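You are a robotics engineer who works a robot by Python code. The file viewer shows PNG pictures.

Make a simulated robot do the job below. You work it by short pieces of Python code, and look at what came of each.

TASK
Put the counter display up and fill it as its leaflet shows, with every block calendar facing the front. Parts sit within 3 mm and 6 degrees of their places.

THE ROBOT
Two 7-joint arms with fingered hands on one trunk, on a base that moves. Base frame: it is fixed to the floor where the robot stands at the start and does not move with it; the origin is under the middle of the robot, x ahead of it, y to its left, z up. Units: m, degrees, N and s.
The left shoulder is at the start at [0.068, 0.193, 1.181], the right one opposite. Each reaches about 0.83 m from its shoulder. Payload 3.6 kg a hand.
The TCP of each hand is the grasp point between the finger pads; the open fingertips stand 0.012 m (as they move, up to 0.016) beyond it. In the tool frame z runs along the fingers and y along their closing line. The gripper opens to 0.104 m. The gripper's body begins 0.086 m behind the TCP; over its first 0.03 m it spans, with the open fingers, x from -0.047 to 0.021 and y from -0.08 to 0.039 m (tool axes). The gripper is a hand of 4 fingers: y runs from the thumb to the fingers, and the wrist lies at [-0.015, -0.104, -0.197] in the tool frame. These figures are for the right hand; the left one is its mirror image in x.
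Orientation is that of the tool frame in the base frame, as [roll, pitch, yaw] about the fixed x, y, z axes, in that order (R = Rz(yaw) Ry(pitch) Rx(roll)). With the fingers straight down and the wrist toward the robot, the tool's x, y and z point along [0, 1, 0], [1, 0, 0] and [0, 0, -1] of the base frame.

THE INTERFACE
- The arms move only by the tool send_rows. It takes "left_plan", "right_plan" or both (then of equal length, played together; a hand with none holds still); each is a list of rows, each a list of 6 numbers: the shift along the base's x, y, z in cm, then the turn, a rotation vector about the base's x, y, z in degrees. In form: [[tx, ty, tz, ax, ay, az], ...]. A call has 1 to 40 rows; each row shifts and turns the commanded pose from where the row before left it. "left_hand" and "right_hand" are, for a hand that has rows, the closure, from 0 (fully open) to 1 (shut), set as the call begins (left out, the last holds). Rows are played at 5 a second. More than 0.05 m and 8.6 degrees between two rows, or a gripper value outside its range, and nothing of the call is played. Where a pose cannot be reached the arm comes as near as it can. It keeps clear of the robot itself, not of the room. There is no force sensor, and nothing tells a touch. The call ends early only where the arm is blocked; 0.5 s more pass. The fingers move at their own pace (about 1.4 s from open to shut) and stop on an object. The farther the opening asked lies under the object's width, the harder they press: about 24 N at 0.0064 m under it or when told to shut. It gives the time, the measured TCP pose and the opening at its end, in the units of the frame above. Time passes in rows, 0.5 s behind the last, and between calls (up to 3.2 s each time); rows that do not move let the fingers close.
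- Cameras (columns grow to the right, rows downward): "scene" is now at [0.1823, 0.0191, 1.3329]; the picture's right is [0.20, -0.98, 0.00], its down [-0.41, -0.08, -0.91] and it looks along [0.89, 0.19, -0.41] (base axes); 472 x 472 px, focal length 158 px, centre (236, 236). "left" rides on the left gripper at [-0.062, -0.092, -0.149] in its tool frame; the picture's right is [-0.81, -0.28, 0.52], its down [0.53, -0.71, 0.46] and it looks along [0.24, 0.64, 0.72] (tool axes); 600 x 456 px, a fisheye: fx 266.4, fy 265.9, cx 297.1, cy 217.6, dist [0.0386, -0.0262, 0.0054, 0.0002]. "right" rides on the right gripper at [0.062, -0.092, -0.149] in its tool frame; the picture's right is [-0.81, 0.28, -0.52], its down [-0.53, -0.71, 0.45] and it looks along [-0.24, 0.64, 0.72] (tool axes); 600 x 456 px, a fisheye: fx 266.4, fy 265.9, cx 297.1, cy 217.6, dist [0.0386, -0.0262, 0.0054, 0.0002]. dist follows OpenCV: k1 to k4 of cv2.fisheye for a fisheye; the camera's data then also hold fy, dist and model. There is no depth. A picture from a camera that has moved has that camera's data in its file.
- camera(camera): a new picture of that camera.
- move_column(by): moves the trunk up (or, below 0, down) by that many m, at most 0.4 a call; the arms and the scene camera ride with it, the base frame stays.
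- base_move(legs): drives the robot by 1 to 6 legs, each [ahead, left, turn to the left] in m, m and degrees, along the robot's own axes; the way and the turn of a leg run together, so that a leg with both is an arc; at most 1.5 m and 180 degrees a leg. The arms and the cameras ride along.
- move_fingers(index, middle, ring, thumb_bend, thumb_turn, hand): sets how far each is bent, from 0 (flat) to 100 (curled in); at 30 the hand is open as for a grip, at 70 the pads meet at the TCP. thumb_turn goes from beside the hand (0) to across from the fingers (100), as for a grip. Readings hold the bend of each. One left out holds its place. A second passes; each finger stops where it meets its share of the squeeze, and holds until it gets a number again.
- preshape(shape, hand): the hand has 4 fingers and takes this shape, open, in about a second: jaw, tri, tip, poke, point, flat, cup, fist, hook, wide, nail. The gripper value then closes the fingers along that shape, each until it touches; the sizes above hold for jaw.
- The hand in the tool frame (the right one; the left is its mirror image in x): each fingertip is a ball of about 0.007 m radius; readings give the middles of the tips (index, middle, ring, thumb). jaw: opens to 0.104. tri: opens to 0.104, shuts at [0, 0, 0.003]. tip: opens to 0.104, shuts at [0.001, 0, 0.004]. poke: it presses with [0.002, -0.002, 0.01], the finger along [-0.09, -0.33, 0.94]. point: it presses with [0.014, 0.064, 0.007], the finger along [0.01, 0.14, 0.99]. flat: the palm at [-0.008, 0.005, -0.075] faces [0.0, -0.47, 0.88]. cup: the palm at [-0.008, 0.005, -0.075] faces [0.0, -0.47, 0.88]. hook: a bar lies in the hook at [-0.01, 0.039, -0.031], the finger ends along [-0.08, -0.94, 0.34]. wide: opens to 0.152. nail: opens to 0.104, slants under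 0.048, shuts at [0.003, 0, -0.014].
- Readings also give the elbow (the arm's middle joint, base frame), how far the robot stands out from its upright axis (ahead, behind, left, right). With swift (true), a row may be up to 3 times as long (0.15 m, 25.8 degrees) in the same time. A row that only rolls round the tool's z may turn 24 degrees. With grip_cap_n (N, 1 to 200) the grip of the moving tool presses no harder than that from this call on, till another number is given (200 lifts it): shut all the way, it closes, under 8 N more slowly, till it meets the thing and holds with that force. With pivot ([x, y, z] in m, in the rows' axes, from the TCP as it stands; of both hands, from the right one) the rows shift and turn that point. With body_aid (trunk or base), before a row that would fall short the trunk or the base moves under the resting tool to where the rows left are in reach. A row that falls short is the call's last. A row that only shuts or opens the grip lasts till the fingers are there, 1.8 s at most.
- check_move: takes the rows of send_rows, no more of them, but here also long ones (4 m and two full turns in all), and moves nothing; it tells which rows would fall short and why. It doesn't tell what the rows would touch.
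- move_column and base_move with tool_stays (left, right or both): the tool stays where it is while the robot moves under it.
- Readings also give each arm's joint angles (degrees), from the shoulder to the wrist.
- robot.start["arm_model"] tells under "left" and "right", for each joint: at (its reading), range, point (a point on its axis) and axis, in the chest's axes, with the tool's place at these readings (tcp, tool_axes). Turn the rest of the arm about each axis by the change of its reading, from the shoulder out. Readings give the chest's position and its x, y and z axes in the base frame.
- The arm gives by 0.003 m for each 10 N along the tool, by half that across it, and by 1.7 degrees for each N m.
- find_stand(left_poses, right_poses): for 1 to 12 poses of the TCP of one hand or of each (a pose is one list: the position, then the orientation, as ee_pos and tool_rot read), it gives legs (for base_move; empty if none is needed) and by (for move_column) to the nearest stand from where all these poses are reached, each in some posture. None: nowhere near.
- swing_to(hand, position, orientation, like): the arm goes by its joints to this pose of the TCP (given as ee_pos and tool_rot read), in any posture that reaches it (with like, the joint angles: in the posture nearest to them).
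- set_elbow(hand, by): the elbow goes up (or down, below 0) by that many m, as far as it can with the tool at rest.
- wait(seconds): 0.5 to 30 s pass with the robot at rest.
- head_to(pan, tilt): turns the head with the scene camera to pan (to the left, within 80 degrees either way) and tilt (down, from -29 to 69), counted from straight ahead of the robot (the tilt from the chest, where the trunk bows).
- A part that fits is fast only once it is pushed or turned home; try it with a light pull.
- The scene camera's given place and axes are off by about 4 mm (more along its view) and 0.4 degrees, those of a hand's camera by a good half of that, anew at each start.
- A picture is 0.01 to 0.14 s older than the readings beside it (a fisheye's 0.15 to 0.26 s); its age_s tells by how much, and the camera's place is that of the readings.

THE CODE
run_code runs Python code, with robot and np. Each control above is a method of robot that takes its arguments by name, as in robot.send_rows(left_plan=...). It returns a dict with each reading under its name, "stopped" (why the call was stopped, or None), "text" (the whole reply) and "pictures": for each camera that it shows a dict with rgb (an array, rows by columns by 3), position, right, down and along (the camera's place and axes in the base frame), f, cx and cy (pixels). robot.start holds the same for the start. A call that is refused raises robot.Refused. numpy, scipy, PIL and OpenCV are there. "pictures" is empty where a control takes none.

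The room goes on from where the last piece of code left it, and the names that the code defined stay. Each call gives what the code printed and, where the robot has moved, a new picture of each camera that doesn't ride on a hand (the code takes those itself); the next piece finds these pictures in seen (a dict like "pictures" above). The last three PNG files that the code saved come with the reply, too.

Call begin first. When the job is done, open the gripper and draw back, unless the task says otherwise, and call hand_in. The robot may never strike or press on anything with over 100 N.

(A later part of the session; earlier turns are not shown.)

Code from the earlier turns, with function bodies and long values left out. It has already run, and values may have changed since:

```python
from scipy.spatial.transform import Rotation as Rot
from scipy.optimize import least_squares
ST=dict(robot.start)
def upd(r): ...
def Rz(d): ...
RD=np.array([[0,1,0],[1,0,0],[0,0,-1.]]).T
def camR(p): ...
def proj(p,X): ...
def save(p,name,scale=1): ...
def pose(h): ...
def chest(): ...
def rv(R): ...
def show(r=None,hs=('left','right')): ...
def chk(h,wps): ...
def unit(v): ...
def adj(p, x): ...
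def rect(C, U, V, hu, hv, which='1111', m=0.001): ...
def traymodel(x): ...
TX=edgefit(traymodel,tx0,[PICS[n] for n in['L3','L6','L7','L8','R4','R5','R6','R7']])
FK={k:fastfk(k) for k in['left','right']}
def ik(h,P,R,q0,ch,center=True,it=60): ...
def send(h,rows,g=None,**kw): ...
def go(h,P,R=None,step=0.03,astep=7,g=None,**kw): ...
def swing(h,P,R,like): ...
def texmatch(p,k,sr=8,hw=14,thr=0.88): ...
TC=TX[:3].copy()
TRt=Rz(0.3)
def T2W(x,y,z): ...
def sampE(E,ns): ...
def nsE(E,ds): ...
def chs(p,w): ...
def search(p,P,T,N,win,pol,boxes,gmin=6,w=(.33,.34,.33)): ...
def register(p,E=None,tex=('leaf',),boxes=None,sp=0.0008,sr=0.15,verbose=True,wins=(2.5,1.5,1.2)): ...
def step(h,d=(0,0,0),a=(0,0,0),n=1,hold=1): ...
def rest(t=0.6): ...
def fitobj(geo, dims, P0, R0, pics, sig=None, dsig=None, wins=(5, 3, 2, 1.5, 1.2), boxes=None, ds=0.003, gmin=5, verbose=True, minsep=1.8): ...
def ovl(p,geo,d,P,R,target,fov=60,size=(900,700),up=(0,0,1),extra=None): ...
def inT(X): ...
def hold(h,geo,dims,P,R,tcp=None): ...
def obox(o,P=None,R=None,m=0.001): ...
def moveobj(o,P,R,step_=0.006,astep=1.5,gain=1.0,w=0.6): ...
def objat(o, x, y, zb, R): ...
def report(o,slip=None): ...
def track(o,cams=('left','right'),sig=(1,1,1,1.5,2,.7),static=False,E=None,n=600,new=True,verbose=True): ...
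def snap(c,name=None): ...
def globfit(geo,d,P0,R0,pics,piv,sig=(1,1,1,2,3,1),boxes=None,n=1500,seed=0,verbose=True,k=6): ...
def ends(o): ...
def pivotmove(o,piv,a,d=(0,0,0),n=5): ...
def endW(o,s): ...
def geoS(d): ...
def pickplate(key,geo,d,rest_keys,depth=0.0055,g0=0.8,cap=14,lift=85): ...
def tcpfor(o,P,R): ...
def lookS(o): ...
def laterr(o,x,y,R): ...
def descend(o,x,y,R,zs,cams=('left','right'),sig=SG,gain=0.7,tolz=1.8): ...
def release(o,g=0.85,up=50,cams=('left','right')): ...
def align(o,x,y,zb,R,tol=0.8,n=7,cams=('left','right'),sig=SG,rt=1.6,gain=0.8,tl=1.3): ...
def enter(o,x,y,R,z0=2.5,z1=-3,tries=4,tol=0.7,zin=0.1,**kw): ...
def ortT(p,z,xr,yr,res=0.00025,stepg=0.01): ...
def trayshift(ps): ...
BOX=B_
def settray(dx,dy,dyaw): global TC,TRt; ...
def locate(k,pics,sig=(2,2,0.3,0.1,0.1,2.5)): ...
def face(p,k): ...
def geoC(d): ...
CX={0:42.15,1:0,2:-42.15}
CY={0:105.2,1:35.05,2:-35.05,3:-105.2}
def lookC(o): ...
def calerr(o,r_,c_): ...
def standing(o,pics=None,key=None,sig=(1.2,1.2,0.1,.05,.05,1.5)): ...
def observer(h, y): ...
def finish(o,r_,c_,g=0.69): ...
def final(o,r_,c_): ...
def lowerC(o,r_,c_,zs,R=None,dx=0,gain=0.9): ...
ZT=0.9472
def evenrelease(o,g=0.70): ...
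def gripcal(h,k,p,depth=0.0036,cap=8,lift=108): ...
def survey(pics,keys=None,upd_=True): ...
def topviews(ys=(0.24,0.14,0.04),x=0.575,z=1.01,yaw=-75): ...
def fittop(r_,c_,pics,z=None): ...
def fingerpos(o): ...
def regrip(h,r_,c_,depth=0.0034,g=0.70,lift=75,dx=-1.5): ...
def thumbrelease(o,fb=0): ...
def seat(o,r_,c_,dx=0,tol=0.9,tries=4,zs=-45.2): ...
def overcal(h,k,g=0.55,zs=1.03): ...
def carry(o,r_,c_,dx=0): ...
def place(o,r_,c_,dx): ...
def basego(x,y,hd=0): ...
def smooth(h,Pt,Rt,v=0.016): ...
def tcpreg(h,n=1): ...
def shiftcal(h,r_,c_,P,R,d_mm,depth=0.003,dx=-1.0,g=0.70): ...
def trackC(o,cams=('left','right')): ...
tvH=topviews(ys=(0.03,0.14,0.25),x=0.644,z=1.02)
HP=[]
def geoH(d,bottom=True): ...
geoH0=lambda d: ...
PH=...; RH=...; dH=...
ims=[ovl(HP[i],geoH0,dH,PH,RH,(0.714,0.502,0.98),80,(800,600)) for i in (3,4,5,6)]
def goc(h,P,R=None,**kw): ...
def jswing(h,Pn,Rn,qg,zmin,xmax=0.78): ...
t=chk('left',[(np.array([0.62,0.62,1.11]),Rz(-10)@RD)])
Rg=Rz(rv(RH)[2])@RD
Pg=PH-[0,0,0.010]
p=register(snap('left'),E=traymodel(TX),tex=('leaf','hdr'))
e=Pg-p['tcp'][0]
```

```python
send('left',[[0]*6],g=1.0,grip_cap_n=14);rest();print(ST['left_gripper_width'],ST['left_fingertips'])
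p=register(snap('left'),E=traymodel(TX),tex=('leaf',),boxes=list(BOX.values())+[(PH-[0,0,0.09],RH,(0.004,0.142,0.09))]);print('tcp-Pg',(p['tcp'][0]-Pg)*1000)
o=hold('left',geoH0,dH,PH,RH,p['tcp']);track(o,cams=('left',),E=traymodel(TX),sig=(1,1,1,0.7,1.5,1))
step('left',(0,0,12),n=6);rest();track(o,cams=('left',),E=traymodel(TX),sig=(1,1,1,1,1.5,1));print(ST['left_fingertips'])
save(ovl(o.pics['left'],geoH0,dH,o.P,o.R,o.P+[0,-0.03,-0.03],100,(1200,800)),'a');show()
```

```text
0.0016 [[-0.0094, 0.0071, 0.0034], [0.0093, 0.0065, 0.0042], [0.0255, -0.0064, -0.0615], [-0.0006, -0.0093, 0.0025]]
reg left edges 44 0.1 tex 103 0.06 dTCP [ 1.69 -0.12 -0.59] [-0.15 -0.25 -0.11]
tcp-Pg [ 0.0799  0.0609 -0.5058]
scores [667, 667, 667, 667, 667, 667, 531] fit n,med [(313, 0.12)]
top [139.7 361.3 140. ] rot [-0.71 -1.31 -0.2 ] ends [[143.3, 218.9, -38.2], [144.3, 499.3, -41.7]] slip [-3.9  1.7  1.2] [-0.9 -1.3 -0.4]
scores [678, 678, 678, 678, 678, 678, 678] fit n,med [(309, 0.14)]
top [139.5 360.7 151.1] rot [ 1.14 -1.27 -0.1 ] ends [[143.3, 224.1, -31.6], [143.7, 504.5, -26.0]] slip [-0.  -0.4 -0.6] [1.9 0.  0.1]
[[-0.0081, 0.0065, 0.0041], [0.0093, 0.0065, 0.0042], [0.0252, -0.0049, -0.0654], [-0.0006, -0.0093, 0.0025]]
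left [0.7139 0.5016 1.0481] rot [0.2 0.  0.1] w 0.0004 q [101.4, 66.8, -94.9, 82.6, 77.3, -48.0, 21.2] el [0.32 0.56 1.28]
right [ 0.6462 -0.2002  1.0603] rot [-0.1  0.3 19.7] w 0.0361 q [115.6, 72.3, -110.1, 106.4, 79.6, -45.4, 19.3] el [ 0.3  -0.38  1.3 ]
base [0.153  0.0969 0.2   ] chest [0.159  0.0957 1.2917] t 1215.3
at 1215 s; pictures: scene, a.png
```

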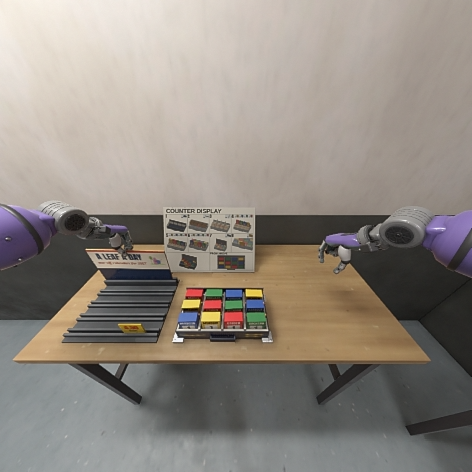

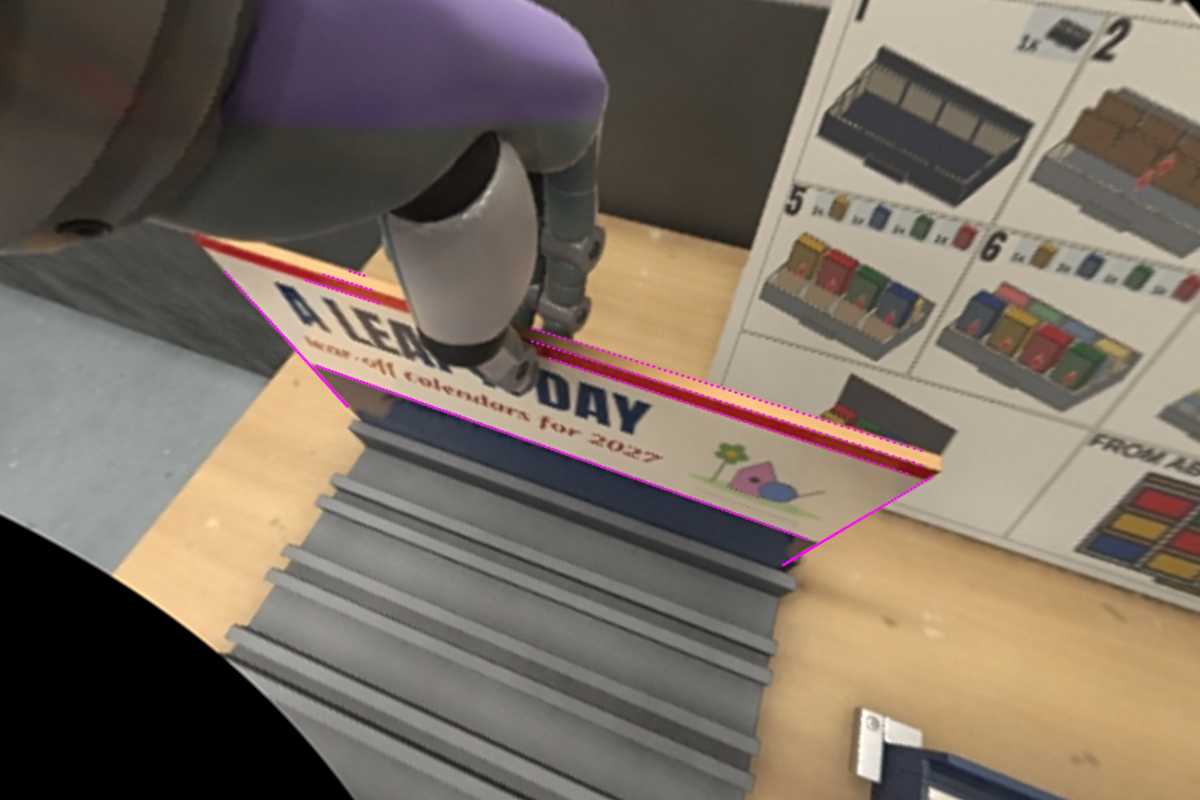

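```python
step('left',(0,0,28),n=10);rest();track(o,cams=('left',),E=traymodel(TX),sig=(1,1,1,1.5,2,1.5))
step('left',(0,0,55),n=12);rest();track(o,cams=('left',),E=traymodel(TX),sig=(1,1,1,1.5,2,1.5));print(ST['left_fingertips'])
goc('right',[0.70,-0.10,1.0],Rz(70)@RD);rest()
track(o,E=traymodel(TX),sig=(1,1,1,1,1,1))
ims=[ovl(o.pics['left'],geoH,dH,o.P,o.R,o.P+[0,-0.03,-0.06],100,(1000,800)),ovl(o.pics['right'],geoH,dH,o.P,o.R,o.P+[0,-0.1,-0.13],40,(700,800))]
save(np.hstack(ims),'a');show()
```

```text
scores [696, 696, 696, 696, 696, 696, 650] fit n,med [(324, 0.14)]
top [140.3 360.7 179.1] rot [-0.84  1.48 -1.41] ends [[132.2, 218.0, 1.2], [139.1, 498.3, -2.9]] slip [ 0.8 -0.1 -0.2] [-2.   2.7 -1.3]
scores [683, 683, 683, 683, 683, 683, 683] fit n,med [(316, 0.13)]
top [140.1 360.5 234.9] rot [-0.72  1.52 -0.98] ends [[132.9, 218.1, 56.8], [137.7, 498.4, 53.2]] slip [-0.1 -0.4  0.1] [0.1 0.  0.4]
[[-0.0089, 0.0064, 0.0038], [0.0087, 0.0076, 0.004], [0.0252, -0.0049, -0.0654], [-0.0006, -0.0093, 0.0025]]
scores [574, 544, 543, 543, 543, 539, 322] fit n,med [(273, 0.1), (52, 0.2)]
top [140.1 352.3 235.1] rot [1.94 0.83 4.15] ends [[147.3, 218.5, 50.5], [127.1, 498.0, 60.1]] slip [-0.2 -8.4  0.8] [ 2.7 -0.7  5.1]
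left [0.7136 0.5027 1.1332] rot [0.2 0.  0.1] w 0.0007 q [108.5, 66.8, -89.3, 82.5, 80.4, -60.1, 18.0] el [0.33 0.57 1.3 ]
right [ 0.7    -0.1005  1.0007] rot [ 0.1 -0.3 70.1] w 0.0361 q [97.5, 47.0, -97.7, 72.9, 121.2, -53.0, -57.5] el [ 0.41 -0.31  1.26]
base [0.153  0.0969 0.2   ] chest [0.1591 0.0956 1.2916] t 1224.4
at 1224 s; pictures: scene, a.png
```

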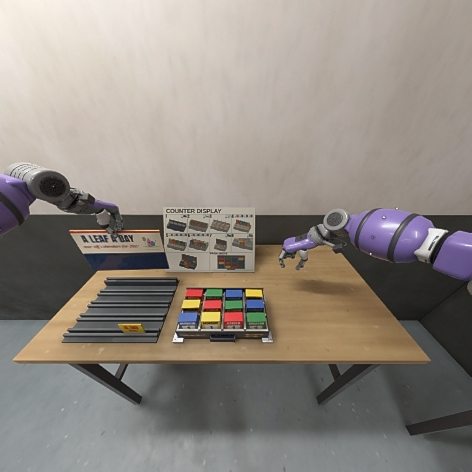

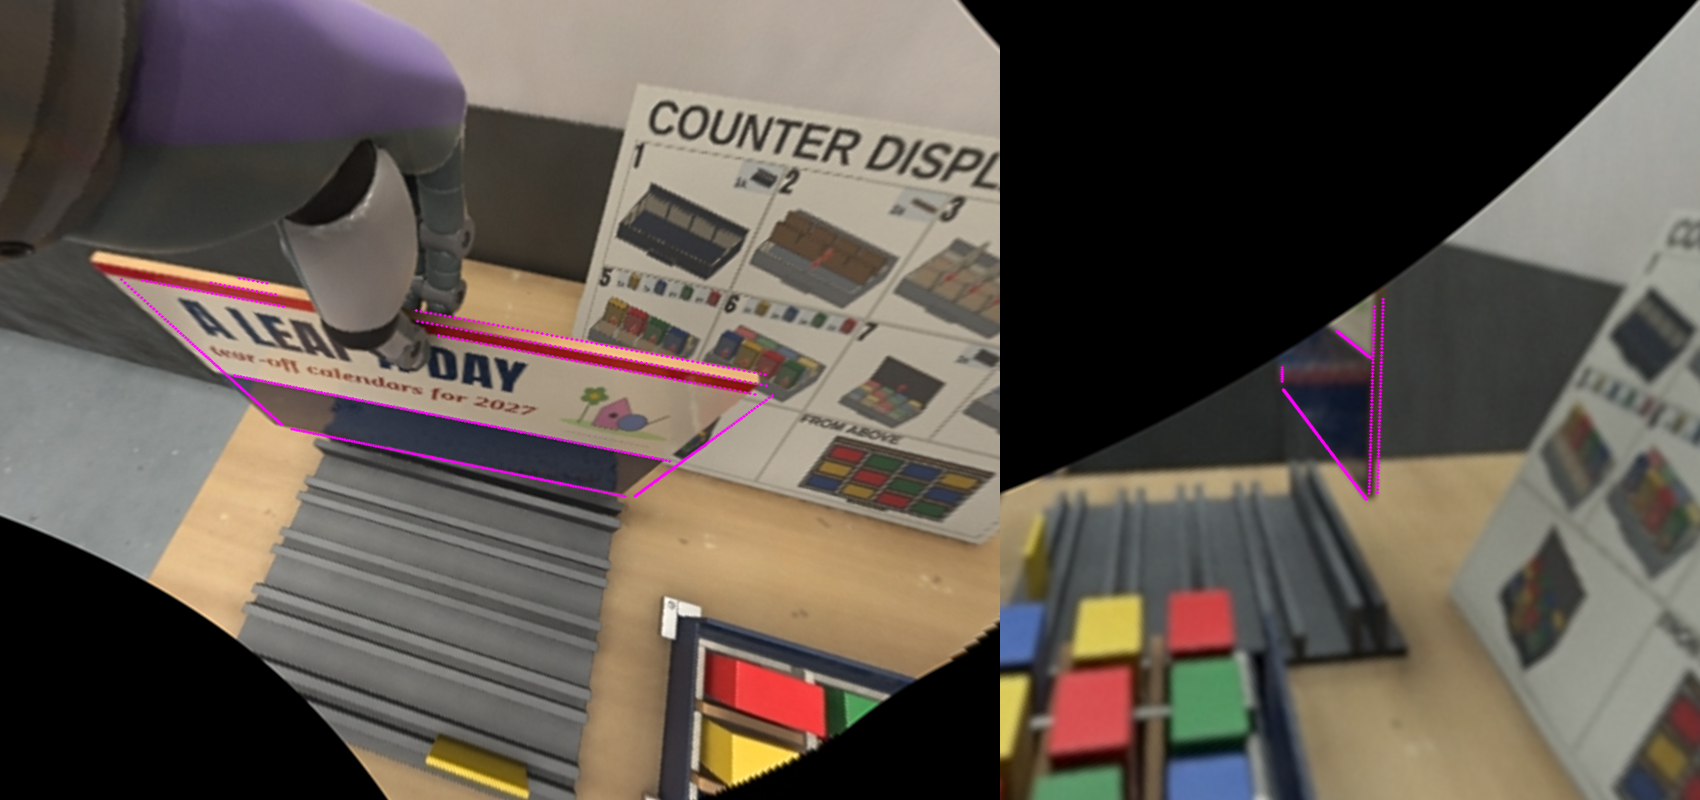

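```python
o.p=o.tcp[1].T@(T2W(0.1401,0.3605,TC[2]+0.2349)-o.tcp[0]);o.geo=geoH
TE=traymodel(TX)
for i in range(4):
    track(o,cams=('left',),E=TE,sig=(1,1,1,2.5,2.5,3.5),n=1200,verbose=False);print(ST['left_fingertips'],ST['left_bend']);rest(1.0)
track(o,E=TE,sig=(1,1,1,2,2,2),n=1000)
P_,R_,d_=fitobj(geoH,dH,o.P,o.R,list(o.pics.values()),dsig=[1e-6,.001,.003,.0005,.001],wins=(2.5,1.8,1.2));print(d_*1000)
def lookH(o): save(np.hstack([ovl(o.pics['left'],geoH,o.d,o.P,o.R,o.P+[0,-0.03,-0.06],100,(1000,800)),ovl(o.pics['right'],geoH,o.d,o.P,o.R,o.P+[0,-0.1,-0.13],45,(700,800))]),'a')
lookH(o)
```

```text
scores [681, 681, 681, 681, 681, 681, 681] top [140.  359.9 234.5] rot [2.1  0.75 4.28] ends [[147.9, 226.7, 49.5], [127.0, 506.1, 59.9]] slip [-0.1 -0.6 -0.4] [ 0.2 -0.1  0.1]
[[-0.0073, 0.0068, 0.0035], [0.0086, 0.0064, 0.0033], [0.0252, -0.0049, -0.0654], [-0.0017, -0.0084, 0.0032]] [70.0, 70.0, 100.0, 69.0, 100.0]
scores [680, 680, 680, 680, 680, 680, 680] top [139.8 359.8 234.6] rot [2.02 0.76 4.28] ends [[147.6, 226.4, 49.7], [126.8, 505.8, 59.8]] slip [-0.  0.  0.] [-0.1  0.   0. ]
[[-0.0072, 0.0074, 0.0044], [0.0088, 0.006, 0.0041], [0.0252, -0.0049, -0.0654], [-0.0003, -0.0088, 0.0032]] [70.0, 70.0, 100.0, 69.0, 100.0]
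scores [663, 663, 663, 663, 663, 663, 663] top [140.1 360.2 234.5] rot [1.57 1.08 3.47] ends [[145.1, 225.2, 50.7], [128.2, 504.9, 58.5]] slip [ 0.2  0.4 -0.1] [-0.5  0.3 -0.8]
[[-0.0072, 0.0074, 0.0044], [0.0088, 0.006, 0.0041], [0.0252, -0.0049, -0.0654], [-0.0003, -0.0088, 0.0032]] [70.0, 70.0, 100.0, 69.0, 100.0]
scores [667, 667, 667, 667, 667, 667, 667] top [140.  360.5 234.5] rot [1.44 0.95 2.78] ends [[143.7, 225.0, 51.0], [130.2, 504.9, 58.2]] slip [-0.1  0.3 -0. ] [-0.1 -0.1 -0.7]
[[-0.0072, 0.0074, 0.0044], [0.0088, 0.006, 0.0041], [0.0252, -0.0049, -0.0654], [-0.0003, -0.0088, 0.0032]] [70.0, 70.0, 100.0, 69.0, 100.0]
scores [596, 596, 596, 596, 596, 596, 596] fit n,med [(416, 0.18), (112, 0.23)]
top [140.1 360.2 234.5] rot [1.52 0.94 2.83] ends [[143.9, 225.0, 50.8], [130.1, 504.9, 58.3]] slip [ 0.  -0.3 -0.1] [ 0.1 -0.   0. ]
fit n,med [(413, 0.08), (108, 0.12)]
[  5.     139.9079 179.2495   7.7849  93.9651]
at 1228 s; pictures: scene, a.png
```

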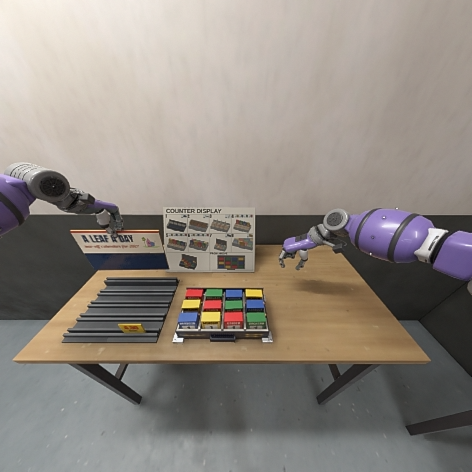

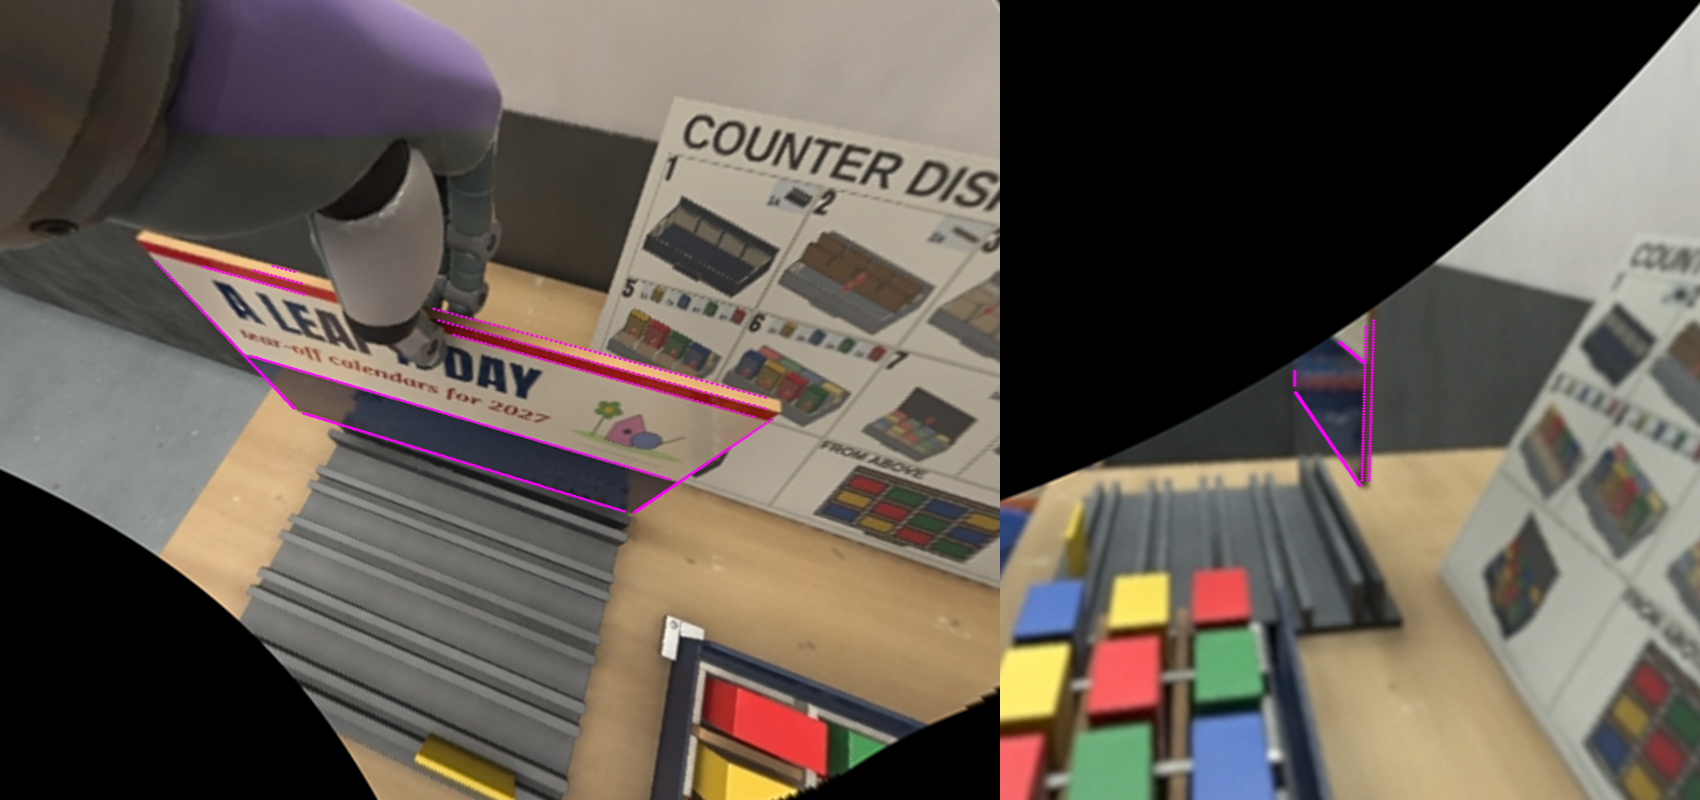

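```python
dH=np.array([0.005,0.140,0.1797,0.0076,0.0937]);o.d=dH
def tH(o,cams=('left',),sig=(1,1,1,2,2,3),n=700): track(o,cams=cams,E=TE,sig=sig,n=n,verbose=False);return o
def inh(o): return np.round(o.p*1000,1),np.round(rv(RD@o.r),2)
send('left',[[0]*6]*2,g=1.0,grip_cap_n=22);rest()
for i in range(8):
    tH(o);print('   ',inh(o),ST['left_gripper_width'],ST['left_bend'])
    if i%2: step('left',(0,-3,0),n=2)
    rest(1.0)
```

```text
scores [628, 628, 628, 628, 628, 628, 268] top [140.1 360.2 235.2] rot [-0.91  1.91 -4.01] ends [[124.3, 217.9, 58.0], [143.8, 497.2, 53.2]] slip [ 0.  -0.1  0.7] [-2.5  1.  -6.8]
    (array([  0.4,  -3.4, -11.7]), array([-0.95,  2.07, -3.89])) 0.0004 [70.0, 70.0, 100.0, 69.0, 100.0]
scores [655, 655, 655, 655, 655, 654, 331] top [140.7 360.3 234.2] rot [0.76 2.25 0.11] ends [[133.8, 222.7, 52.8], [133.4, 502.7, 56.6]] slip [ 0.5  0.1 -1. ] [1.8 0.3 4.1]
    (array([  0.5,  -2.9, -10.8]), array([0.73, 2.42, 0.22])) 0.0003 [70.0, 70.0, 100.0, 69.0, 100.0]
scores [638, 638, 638, 638, 638, 638, 627] top [139.9 357.4 234.6] rot [ 0.35  1.97 -1.58] ends [[129.8, 218.6, 54.2], [137.6, 498.5, 55.8]] slip [-0.8  0.   0.5] [-0.5 -0.3 -1.7]
    (array([  0.6,  -3.6, -11.3]), array([ 0.31,  2.14, -1.47])) 0.0001 [71.0, 70.0, 100.0, 69.0, 100.0]
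scores [488, 474, 433, 388, 388, 378, 268] top [146.2 353.6 227.6] rot [-3.78  3.66  6.94] ends [[152.7, 202.4, 57.3], [118.3, 479.8, 40.0]] slip [ 6.2 -3.9 -7.1] [-4.   1.7  8.6]
    (array([-3.3,  2.6, -4.2]), array([-3.8 ,  3.81,  7.06])) 0.0018 [70.0, 71.0, 100.0, 69.0, 100.0]
scores [640, 640, 640, 640, 640, 640, 301] top [140.8 354.5 234.1] rot [0.11 3.27 1.67] ends [[134.6, 214.8, 54.3], [126.5, 494.7, 55.1]] slip [-5.4  4.2  6.9] [ 3.7 -0.3 -5.4]
    (array([  0.9,  -2.8, -11.1]), array([0.07, 3.43, 1.78])) 0.0 [70.0, 70.0, 100.0, 69.0, 100.0]
scores [653, 653, 653, 653, 653, 653, 555] top [140.9 356.5 234.3] rot [1.15 3.39 2.94] ends [[137.2, 220.0, 51.9], [123.0, 499.6, 57.9]] slip [0.1 1.9 0.1] [1.1 0.1 1.2]
    (array([  2.8,  -2.8, -11.2]), array([1.12, 3.56, 3.05])) 0.0005 [70.0, 70.0, 100.0, 69.0, 100.0]
scores [615, 615, 615, 615, 615, 594, 257] top [141.1 353.6 234.1] rot [-0.86  4.52 -5.14] ends [[114.4, 212.1, 57.6], [139.3, 491.0, 52.4]] slip [ 0.2 -0.6 -0. ] [-2.3  1.2 -8. ]
    (array([  2.2,  -2.6, -11.2]), array([-0.91,  4.68, -5.02])) 0.0 [70.0, 70.0, 100.0, 69.0, 100.0]
scores [640, 640, 405, 403, 400, 396, 203] top [142.  355.6 234.8] rot [  1.43   6.9  -14.84] ends [[85.2, 227.5, 55.2], [157.1, 498.1, 57.7]] slip [0.9 2.  0.7] [ 2.   2.2 -9.8]
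    (array([  4.2,  -1.7, -11.8]), array([  1.37,   7.06, -14.73])) 0.0 [71.0, 69.0, 100.0, 69.0, 100.0]
at 1241 s; pictures: scene
```

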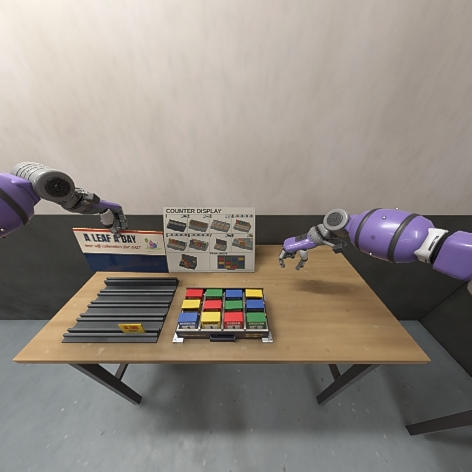

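```python
send('left',[[0]*6]*2,g=1.0,grip_cap_n=8);rest()
for i in range(4):
    tH(o,sig=(1,1,1,2.5,3,7),n=2000);print('   ',inh(o),ST['left_gripper_width'],ST['left_bend'],ST['left_fingertips']);rest(0.6)
tH(o,cams=('left','right'));lookH(o)
```

```text
scores [662, 662, 662, 662, 613, 541, 242] top [140.7 347.3 234.4] rot [4.13 3.55 6.89] ends [[145.3, 220.9, 45.0], [112.4, 498.1, 66.1]] slip [-1.3 -5.  -1.3] [ 3.6 -4.  21.5]
    (array([ -0.8,  -3. , -10.6]), array([4.1, 3.7, 7. ])) 0.0 [68.0, 70.0, 100.0, 69.0, 100.0] [[-0.009, 0.0079, 0.0047], [0.0097, 0.0058, 0.0038], [0.0252, -0.0049, -0.0654], [-0.0012, -0.0101, 0.0031]]
scores [675, 675, 675, 675, 675, 675, 675] top [140.5 347.5 234.7] rot [3.42 2.55 6.39] ends [[147.4, 218.9, 46.8], [116.6, 496.6, 64.2]] slip [-0.2  0.2  0.3] [-0.7 -1.  -0.5]
    (array([ -0.5,  -3.2, -10.8]), array([3.39, 2.69, 6.51])) 0.0 [69.0, 70.0, 100.0, 69.0, 100.0] [[-0.009, 0.0079, 0.0047], [0.0097, 0.0058, 0.0038], [0.0252, -0.0049, -0.0654], [-0.0012, -0.0101, 0.0031]]
scores [669, 669, 669, 669, 669, 669, 669] top [140.5 347.6 234.8] rot [3.33 2.58 6.16] ends [[146.7, 218.6, 47.1], [117.1, 496.6, 64.0]] slip [-0.   0.1  0.1] [-0.1  0.  -0.2]
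    (array([ -0.4,  -3.2, -10.9]), array([3.31, 2.72, 6.27])) 0.0 [69.0, 70.0, 100.0, 69.0, 100.0] [[-0.009, 0.0079, 0.0047], [0.0097, 0.0058, 0.0038], [0.0252, -0.0049, -0.0654], [-0.0012, -0.0101, 0.0031]]
scores [667, 667, 667, 667, 667, 667, 667] top [140.5 347.7 234.8] rot [3.22 2.51 5.46] ends [[145.3, 218.3, 47.4], [119.0, 496.5, 63.6]] slip [0.  0.1 0. ] [-0.1 -0.  -0.7]
    (array([ -0.3,  -3.2, -10.9]), array([3.19, 2.66, 5.57])) 0.0 [69.0, 70.0, 100.0, 69.0, 100.0] [[-0.009, 0.0079, 0.0047], [0.0097, 0.0058, 0.0038], [0.0252, -0.0049, -0.0654], [-0.0012, -0.0101, 0.0031]]
scores [616, 616, 616, 616, 616, 616, 616] top [140.6 347.3 234.7] rot [3.33 2.5  5.54] ends [[145.6, 218.2, 47.0], [118.9, 496.4, 63.8]] slip [ 0.1 -0.4 -0.1] [ 0.1 -0.   0.1]
at 1245 s; pictures: scene, a.png
```

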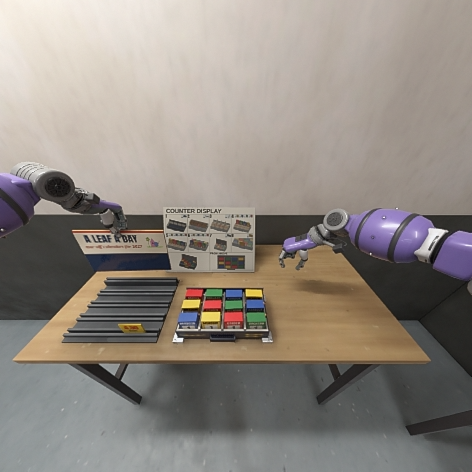

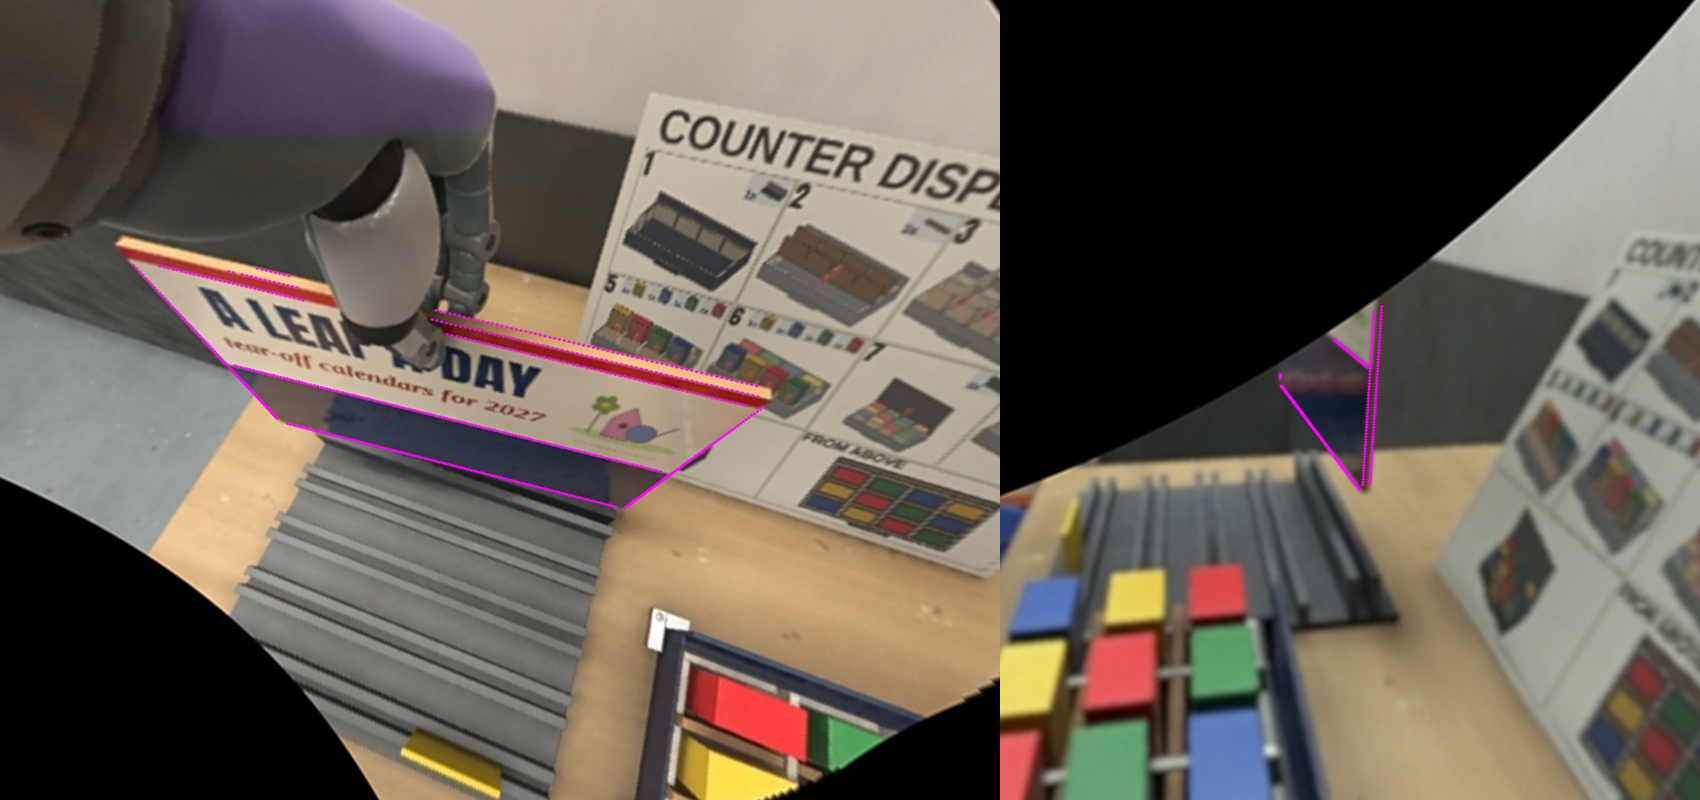

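```python
for i in range(5):
    moveobj(o,*objat(o,120,330-12*i,58,TRt),step_=0.004,astep=0.6,w=0.8);tH(o,sig=(1,1,1,2,2,3.5),n=1000);print('   ',inh(o),ST['left_bend'])
for i in range(3):
    rest(1.5);tH(o,sig=(1,1,1,2,2,3.5),n=1000)
show()
```

```text
scores [670, 670, 670, 670, 670, 669, 542] top [119.8 331.  237.3] rot [-1.29  0.31 -2.62] ends [[112.3, 187.2, 60.8], [125.1, 466.8, 54.5]] slip [ 0.2  0.8 -0.1] [-1.4  0.4 -2.8]
    (array([  0.1,  -2.9, -10.7]), array([1.86, 3.07, 2.91])) [69.0, 70.0, 100.0, 69.0, 100.0]
scores [699, 699, 699, 699, 699, 699, 699] top [119.8 318.2 238.9] rot [-1.23 -0.34  0.21] ends [[121.3, 174.3, 62.3], [120.3, 454.3, 56.2]] slip [-0.2  0.3  0.2] [-0.9 -0.4  0.3]
    (array([  0.4,  -3.2, -11. ]), array([0.93, 2.68, 3.19])) [70.0, 70.0, 100.0, 69.0, 100.0]
scores [694, 694, 694, 694, 694, 694, 694] top [119.7 306.6 237.6] rot [-0.03 -0.01  0.24] ends [[120.3, 166.5, 58.0], [119.1, 446.5, 57.9]] slip [-0.1 -0.   0.1] [-0.1 -0.2 -0. ]
    (array([  0.4,  -3.3, -11.1]), array([0.88, 2.49, 3.18])) [69.0, 70.0, 100.0, 69.0, 100.0]
scores [689, 689, 689, 689, 689, 689, 689] top [119.9 293.8 236.9] rot [0.99 0.26 0.45] ends [[120.2, 156.9, 54.8], [118.0, 436.8, 59.6]] slip [ 0.2 -0.4 -0.1] [1.  0.2 0.7]
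    (array([ -0. ,  -3.1, -10.9]), array([1.89, 2.74, 3.89])) [69.0, 70.0, 100.0, 69.0, 100.0]
scores [690, 690, 690, 690, 690, 690, 690] top [121.1 281.  237.3] rot [ 0.34  0.16 -0.59] ends [[119.2, 142.1, 56.8], [122.0, 422.1, 58.5]] slip [ 0.3 -0.2 -0.4] [ 0.1  0.2 -0.6]
    (array([ -0.2,  -2.8, -10.6]), array([1.97, 2.93, 3.31])) [69.0, 70.0, 100.0, 69.0, 100.0]
scores [682, 682, 682, 682, 682, 682, 682] top [121.1 281.1 237.3] rot [ 0.35  0.16 -0.58] ends [[119.2, 142.2, 56.8], [122.0, 422.2, 58.5]] slip [-0. -0.  0.] [ 0. -0.  0.]
scores [689, 689, 689, 689, 689, 689, 689] top [121.1 281.1 237.4] rot [ 0.35  0.16 -0.59] ends [[119.2, 142.2, 56.8], [122.0, 422.1, 58.5]] slip [-0.  0.  0.] [-0. -0. -0.]
scores [689, 689, 689, 689, 689, 689, 689] top [121.1 281.1 237.4] rot [ 0.35  0.16 -0.58] ends [[119.2, 142.2, 56.8], [122.0, 422.2, 58.5]] slip [-0. -0.  0.] [0. 0. 0.]
left [0.6967 0.4228 1.135 ] rot [-1.4 -2.6 -3.7] w 0.0004 q [109.9, 68.0, -90.6, 98.1, 75.1, -59.1, 31.0] el [0.32 0.57 1.3 ]
right [ 0.7001 -0.1006  1.0007] rot [ 0.1 -0.3 70.1] w 0.0361 q [97.9, 47.2, -97.6, 73.2, 121.0, -53.0, -57.2] el [ 0.41 -0.31  1.26]
base [0.153  0.0969 0.2   ] chest [0.1606 0.0971 1.2907] t 1260.4
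at 1260 s; pictures: scene
```

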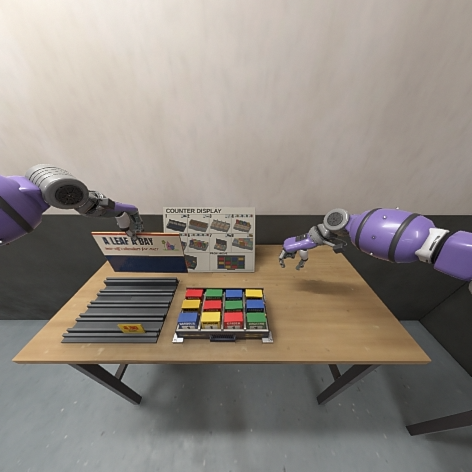

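```python
goc('right',[0.72,-0.115,1.0],Rz(72)@RD,step=0.01);rest()
tH(o,sig=(1,1,1,2,2,3.5),n=1000)
Pt,Rt=tcpfor(o,*objat(o,80,0,58,TRt));t=chk('left',[(Pt,Rt),(Pt-[0,0,0.105],Rt)]);print(t);assert t.startswith('every')
smooth('left',Pt,Rt,v=0.008);rest(1.0);tH(o,sig=(1,1,1,2,2,3.5),n=1000);print(inh(o))
tH(o,cams=('left','right'),sig=(1,1,1,1,1,1),n=400);lookH(o);show()
```

```text
scores [679, 679, 679, 679, 679, 679, 679] top [121.  281.3 237.4] rot [ 1.42  0.65 -0.83] ends [[117.0, 145.9, 54.3], [121.1, 425.7, 61.2]] slip [-0.1  0.3  0. ] [ 1.1  0.5 -0.2]
every row is in reach
left fingertips at the last pose, as now bent (base frame): [[0.596, 0.317, 1.028], [0.592, 0.333, 1.027], [0.571, 0.349, 1.094], [0.578, 0.321, 1.027]]
scores [666, 666, 666, 666, 666, 666, 577] top [ 80.1   1.  237.7] rot [-0.78 -0.13 -2.25] ends [[75.0, -141.4, 59.9], [85.9, 138.4, 56.1]] slip [-0.1  0.3 -0. ] [-0.3 -0.1 -2.1]
(array([  0.3,  -3. , -10.6]), array([2.63, 3.46, 0.98]))
scores [611, 611, 611, 611, 611, 611, 611] top [ 80.6  -1.  236.9] rot [-0.21 -0.02 -1.84] ends [[76.1, -141.6, 57.7], [85.1, 138.2, 56.7]] slip [ 0.5 -2.  -0.8] [0.6 0.1 0.4]
left [0.6543 0.1433 1.1345] rot [-3.5 -3.6 -3.2] w 0.0002 q [109.5, 35.8, -90.3, 112.9, 56.9, -77.8, 79.0] el [0.45 0.45 1.31]
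right [ 0.7188 -0.1156  0.9992] rot [-0.   0.4 71.7] w 0.0361 q [96.3, 43.0, -95.3, 62.2, 123.6, -59.0, -64.6] el [ 0.43 -0.28  1.25]
base [0.153  0.0969 0.2   ] chest [0.1593 0.0975 1.2924] t 1270.9
at 1271 s; pictures: scene, a.png
```

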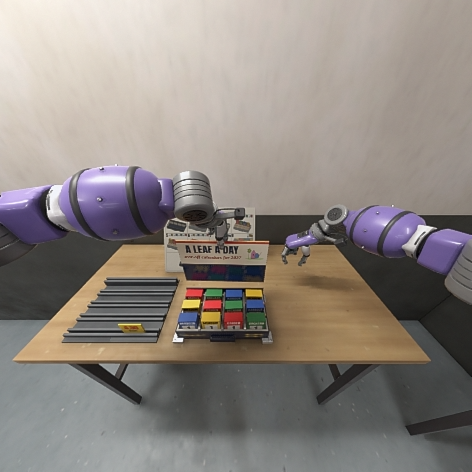

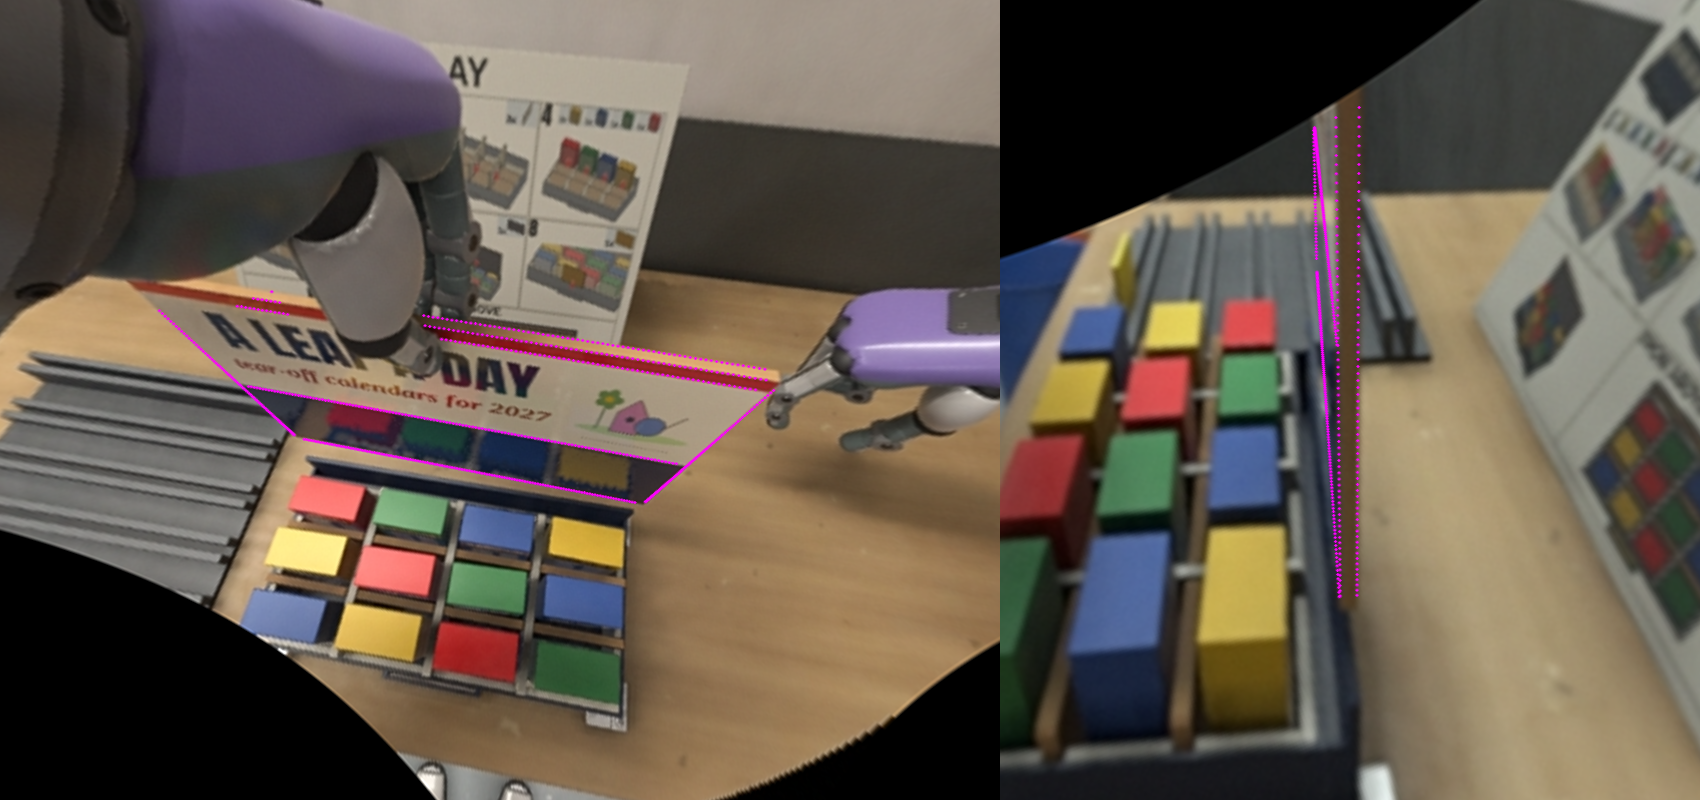

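```python
tvA=[p for p in tvH]  # older views for reference
CT={}
meas={(0,0):(0.5,-0.5,-0.8),(0,1):(0.9,-0.3,0),(0,2):(-0.5,0.2,0.5),(0,3):(0.8,0.6,-1.4),(1,0):(0.9,0.2,1.2),(1,1):(-1.3,-0.2,1.5),(1,2):(-1.5,0.2,2.1),(1,3):(1.1,0.3,1.5),(2,0):(-1.4,0.1,1.1),(2,1):(0,-0.1,0.8),(2,2):(-0.3,0.8,1.4),(2,3):(-0.6,1.1,0.8)}
CE=[]
for (r_,c_),(a,b,yw) in meas.items():
    P_=T2W((CX[r_]+a)/1000,(CY[c_]+b)/1000,ZT+0.0002);R_=Rz(yw)@TRt;CT[r_,c_]=(P_,R_);BOX[f'c{r_}{c_}']=(P_-[0,0,0.0424],R_,(0.0138,0.0277,0.0424))
    for e in rect(P_,R_[:,0],R_[:,1],0.0138,0.02775):
        d_=unit(e[1]-e[0])*0.003;CE.append((e[0]+d_,e[1]-d_,e[2]))
def register2(p,boxes=None,sp=0.0015,sr=0.25,verbose=False,tex=('leaf',),wins=(2.5,1.5,1.2)):
    boxes=list(BOX.values()) if boxes is None else boxes
    S1=sampE(TE,nsE(TE,0.003));S2=sampE(CE,nsE(CE,0.005));x=np.zeros(6);sig=np.r_[[sp]*3,[np.radians(sr)]*3]
    tm=[texmatch(p,k) for k in tex];Xs=np.vstack([t[0] for t in tm]+[np.zeros((0,3))]);UV=np.vstack([t[1] for t in tm]+[np.zeros((0,2))])
    for ww in [(.33,.34,.33),*np.eye(3)]: chs(p,ww)
    for win in wins:
        q0=adj(p,x);i,m,n=search(q0,*S1,win,1,boxes,gmin=10);i2,m2,n2=search(q0,*S2,win,0,boxes,gmin=12)
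        Pq=np.vstack([S1[0][i],S2[0][i2]]);m=np.vstack([m,m2]);n=np.vstack([n,n2]);w=np.r_[np.ones(len(i)),0.6*np.ones(len(i2))]
        def f(x):
            q_=adj(p,x);return np.r_[((proj(q_,Pq)-m)*n).sum(1)*w if len(Pq) else [],(proj(q_,Xs)-UV).ravel() if len(Xs) else [],0.6*x/sig]
        x=least_squares(f,x,loss='soft_l1',f_scale=0.3,x_scale=sig).x
    e=f(x);q_=adj(p,x);dR=camR(q_)@camR(p).T;q_['tcp']=(q_['position']+dR@(p['tcp'][0]-p['position']),dR@p['tcp'][1]);q_['tcp0']=p['tcp']
    if verbose: print('reg2',p['cam'],len(i),round(np.median(np.abs(e[:len(i)])),2),len(i2),round(np.median(np.abs(e[len(i):len(Pq)]))/0.6,2),'tex',len(Xs),'dTCP',np.round((q_['tcp'][0]-p['tcp'][0])*1000,2),np.round(rv(dR),2))
    return q_
def tH(o,cams=('left','right'),sig=(1,1,1,1.5,1.5,2.5),n=700,static=False,vb=False):
    if static: P,R=o.P,o.R
    else: Pt,Rt=pose(o.h);P=Pt+Rt@o.p;R=Rt@o.r
    bx=list(BOX.values())+[obox(o,P,R,0.002)];o.pics={c:register2(snap(c),boxes=bx,verbose=vb) for c in cams}
    Pt,Rt=o.pics[o.h]['tcp'] if o.h in o.pics else pose(o.h)
    if not static: P=Pt+Rt@o.p;R=Rt@o.r
    P,R,o.score=globfit(o.geo,o.d,P,R,list(o.pics.values()),P if static else Pt+Rt@[0,0,0.004],sig,n=n,verbose=vb,k=3)
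    p2=Rt.T@(P-Pt);r2=Rt.T@R;slip=((Rt@(p2-o.p))*1000,rv(Rt@r2@o.r.T@Rt.T))
    o.p,o.r,o.P,o.R,o.tcp,o.slip=p2,r2,P,R,(Pt,Rt),slip;report(o,slip);return o
for c in('left','right'): register(snap(c),E=TE,boxes=list(BOX.values())+[obox(o,m=0.002)],sp=0.0015,sr=0.25)
for i in range(2): tH(o,vb=True)
print(BOX['back'],inT(BOX['back'][0]))
WE=np.array([T2W(x/1000,y,z) for x,z in[(75.8,0.9325),(79,0.9325),(68.2,0.9075)] for y in np.arange(-0.145,0.146,0.005)]+[T2W(x/1000,y,0.9075) for x in np.arange(66,76,2) for y in(-0.1423,0.1423)])
def lookH(o,zc=None):
    zc=0.93 if zc is None else zc
    save(np.hstack([ovl(o.pics['left'],geoH,o.d,o.P,o.R,np.r_[o.P[:2],zc],62,(1100,700),extra=WE),ovl(o.pics['right'],geoH,o.d,o.P,o.R,T2W(0.072,-0.13,zc+0.01),24,(600,700),extra=WE)]),'a')
lookH(o)
```

```text
reg left edges 212 0.22 tex 54 0.07 dTCP [ 1.2  -0.51  0.4 ] [0.07 0.09 0.01]
reg right edges 219 0.21 tex 117 0.09 dTCP [-0.95  1.52 -0.31] [ 0.01  0.03 -0.02]
reg2 left 208 0.19 274 0.24 tex 54 dTCP [ 0.38 -0.63  0.13] [ 0.1  -0.08  0.04]
reg2 right 218 0.21 257 0.38 tex 118 dTCP [-0.96  1.3   0.16] [-0.03  0.08 -0.01]
scores [613, 613, 613, 613] fit n,med [(425, 0.22), (251, 0.2)]
top [ 80.3  -1.6 235.9] rot [-0.1  -0.05 -1.76] ends [[76.2, -141.9, 56.5], [84.8, 138.0, 56.0]] slip [ 0.5 -0.4 -0.7] [0.1 0.1 0. ]
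reg2 left 208 0.19 272 0.24 tex 55 dTCP [ 0.39 -0.59  0.13] [ 0.09 -0.07  0.03]
reg2 right 219 0.23 261 0.39 tex 117 dTCP [-0.93  1.29  0.16] [-0.03  0.09 -0.  ]
scores [615, 615, 615, 615] fit n,med [(428, 0.2), (251, 0.19)]
top [ 80.3  -1.6 235.9] rot [-0.11 -0.06 -1.76] ends [[76.2, -141.9, 56.5], [84.8, 138.0, 56.0]] slip [-0.  0.  0.] [ 0. -0.  0.]
(array([0.6497, 0.143 , 0.895 ]), array([[ 1.    , -0.0016,  0.    ],
       [ 0.0016,  1.    ,  0.    ],
       [ 0.    ,  0.    ,  1.    ]]), (0.0015, 0.145, 0.0375)) [ 77.5  -0.  -12.5]
at 1271 s; pictures: a.png
```

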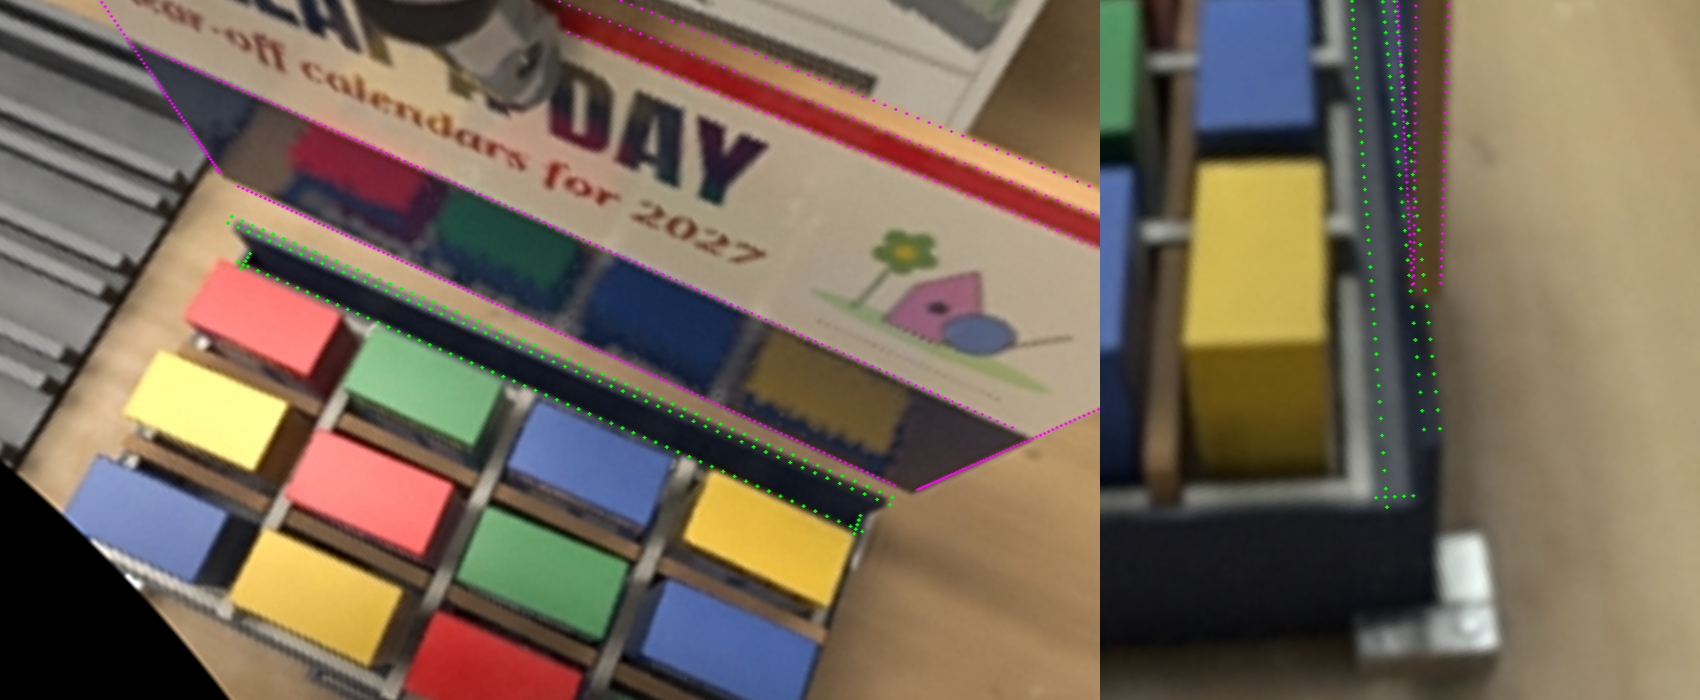

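```python
def servo(o,x,y,zb,R=None,gain=0.85,v=0.002,av=0.35,w=0.8,**kw):
    R=TRt if R is None else R
    P,Rr=objat(o,x,y,zb,R);H=2*o.geo(o.d)[1][1][2];B=o.P+o.R@[0,0,-H];Bt=P+Rr@[0,0,-H];a=rv(Rr@o.R.T)*gain
    Bt[:2]=B[:2]+gain*(Bt[:2]-B[:2]);d=(Bt+Rot.from_rotvec(np.radians(a)).as_matrix()@(o.tcp[0]-B)-o.tcp[0])
    step(o.h,d*1000,a,max(2,int(np.ceil(max(np.linalg.norm(d)/v,np.linalg.norm(a)/av)))));rest(w);tH(o,**kw);return np.array(ends(o))
e=servo(o,70,0,52,gain=1)
for i in range(4):
    e=servo(o,69,0,45)
    if np.abs(e[:,0]-69).max()<2 and np.abs(e[:,2]-45).max()<2: break
lookH(o);print(inh(o))
```

```text
scores [602, 602, 602, 601] top [ 70.3   0.6 232.4] rot [-0.08 -0.01  0.36] ends [[71.2, -139.6, 52.9], [69.4, 140.4, 52.5]] slip [ 0.3  0.  -0.5] [-0.1  0.1  0.3]
scores [575, 575, 575, 575] top [ 69.4  -0.  224.9] rot [-0.11  0.06  0.32] ends [[70.0, -140.4, 45.5], [68.4, 139.6, 44.9]] slip [-0.1  0.1  0.1] [-0.  0. -0.]
(array([-1.7, -1.7, -8.4]), array([3.14, 3.81, 1.73]))
at 1275 s; pictures: scene, a.png
```

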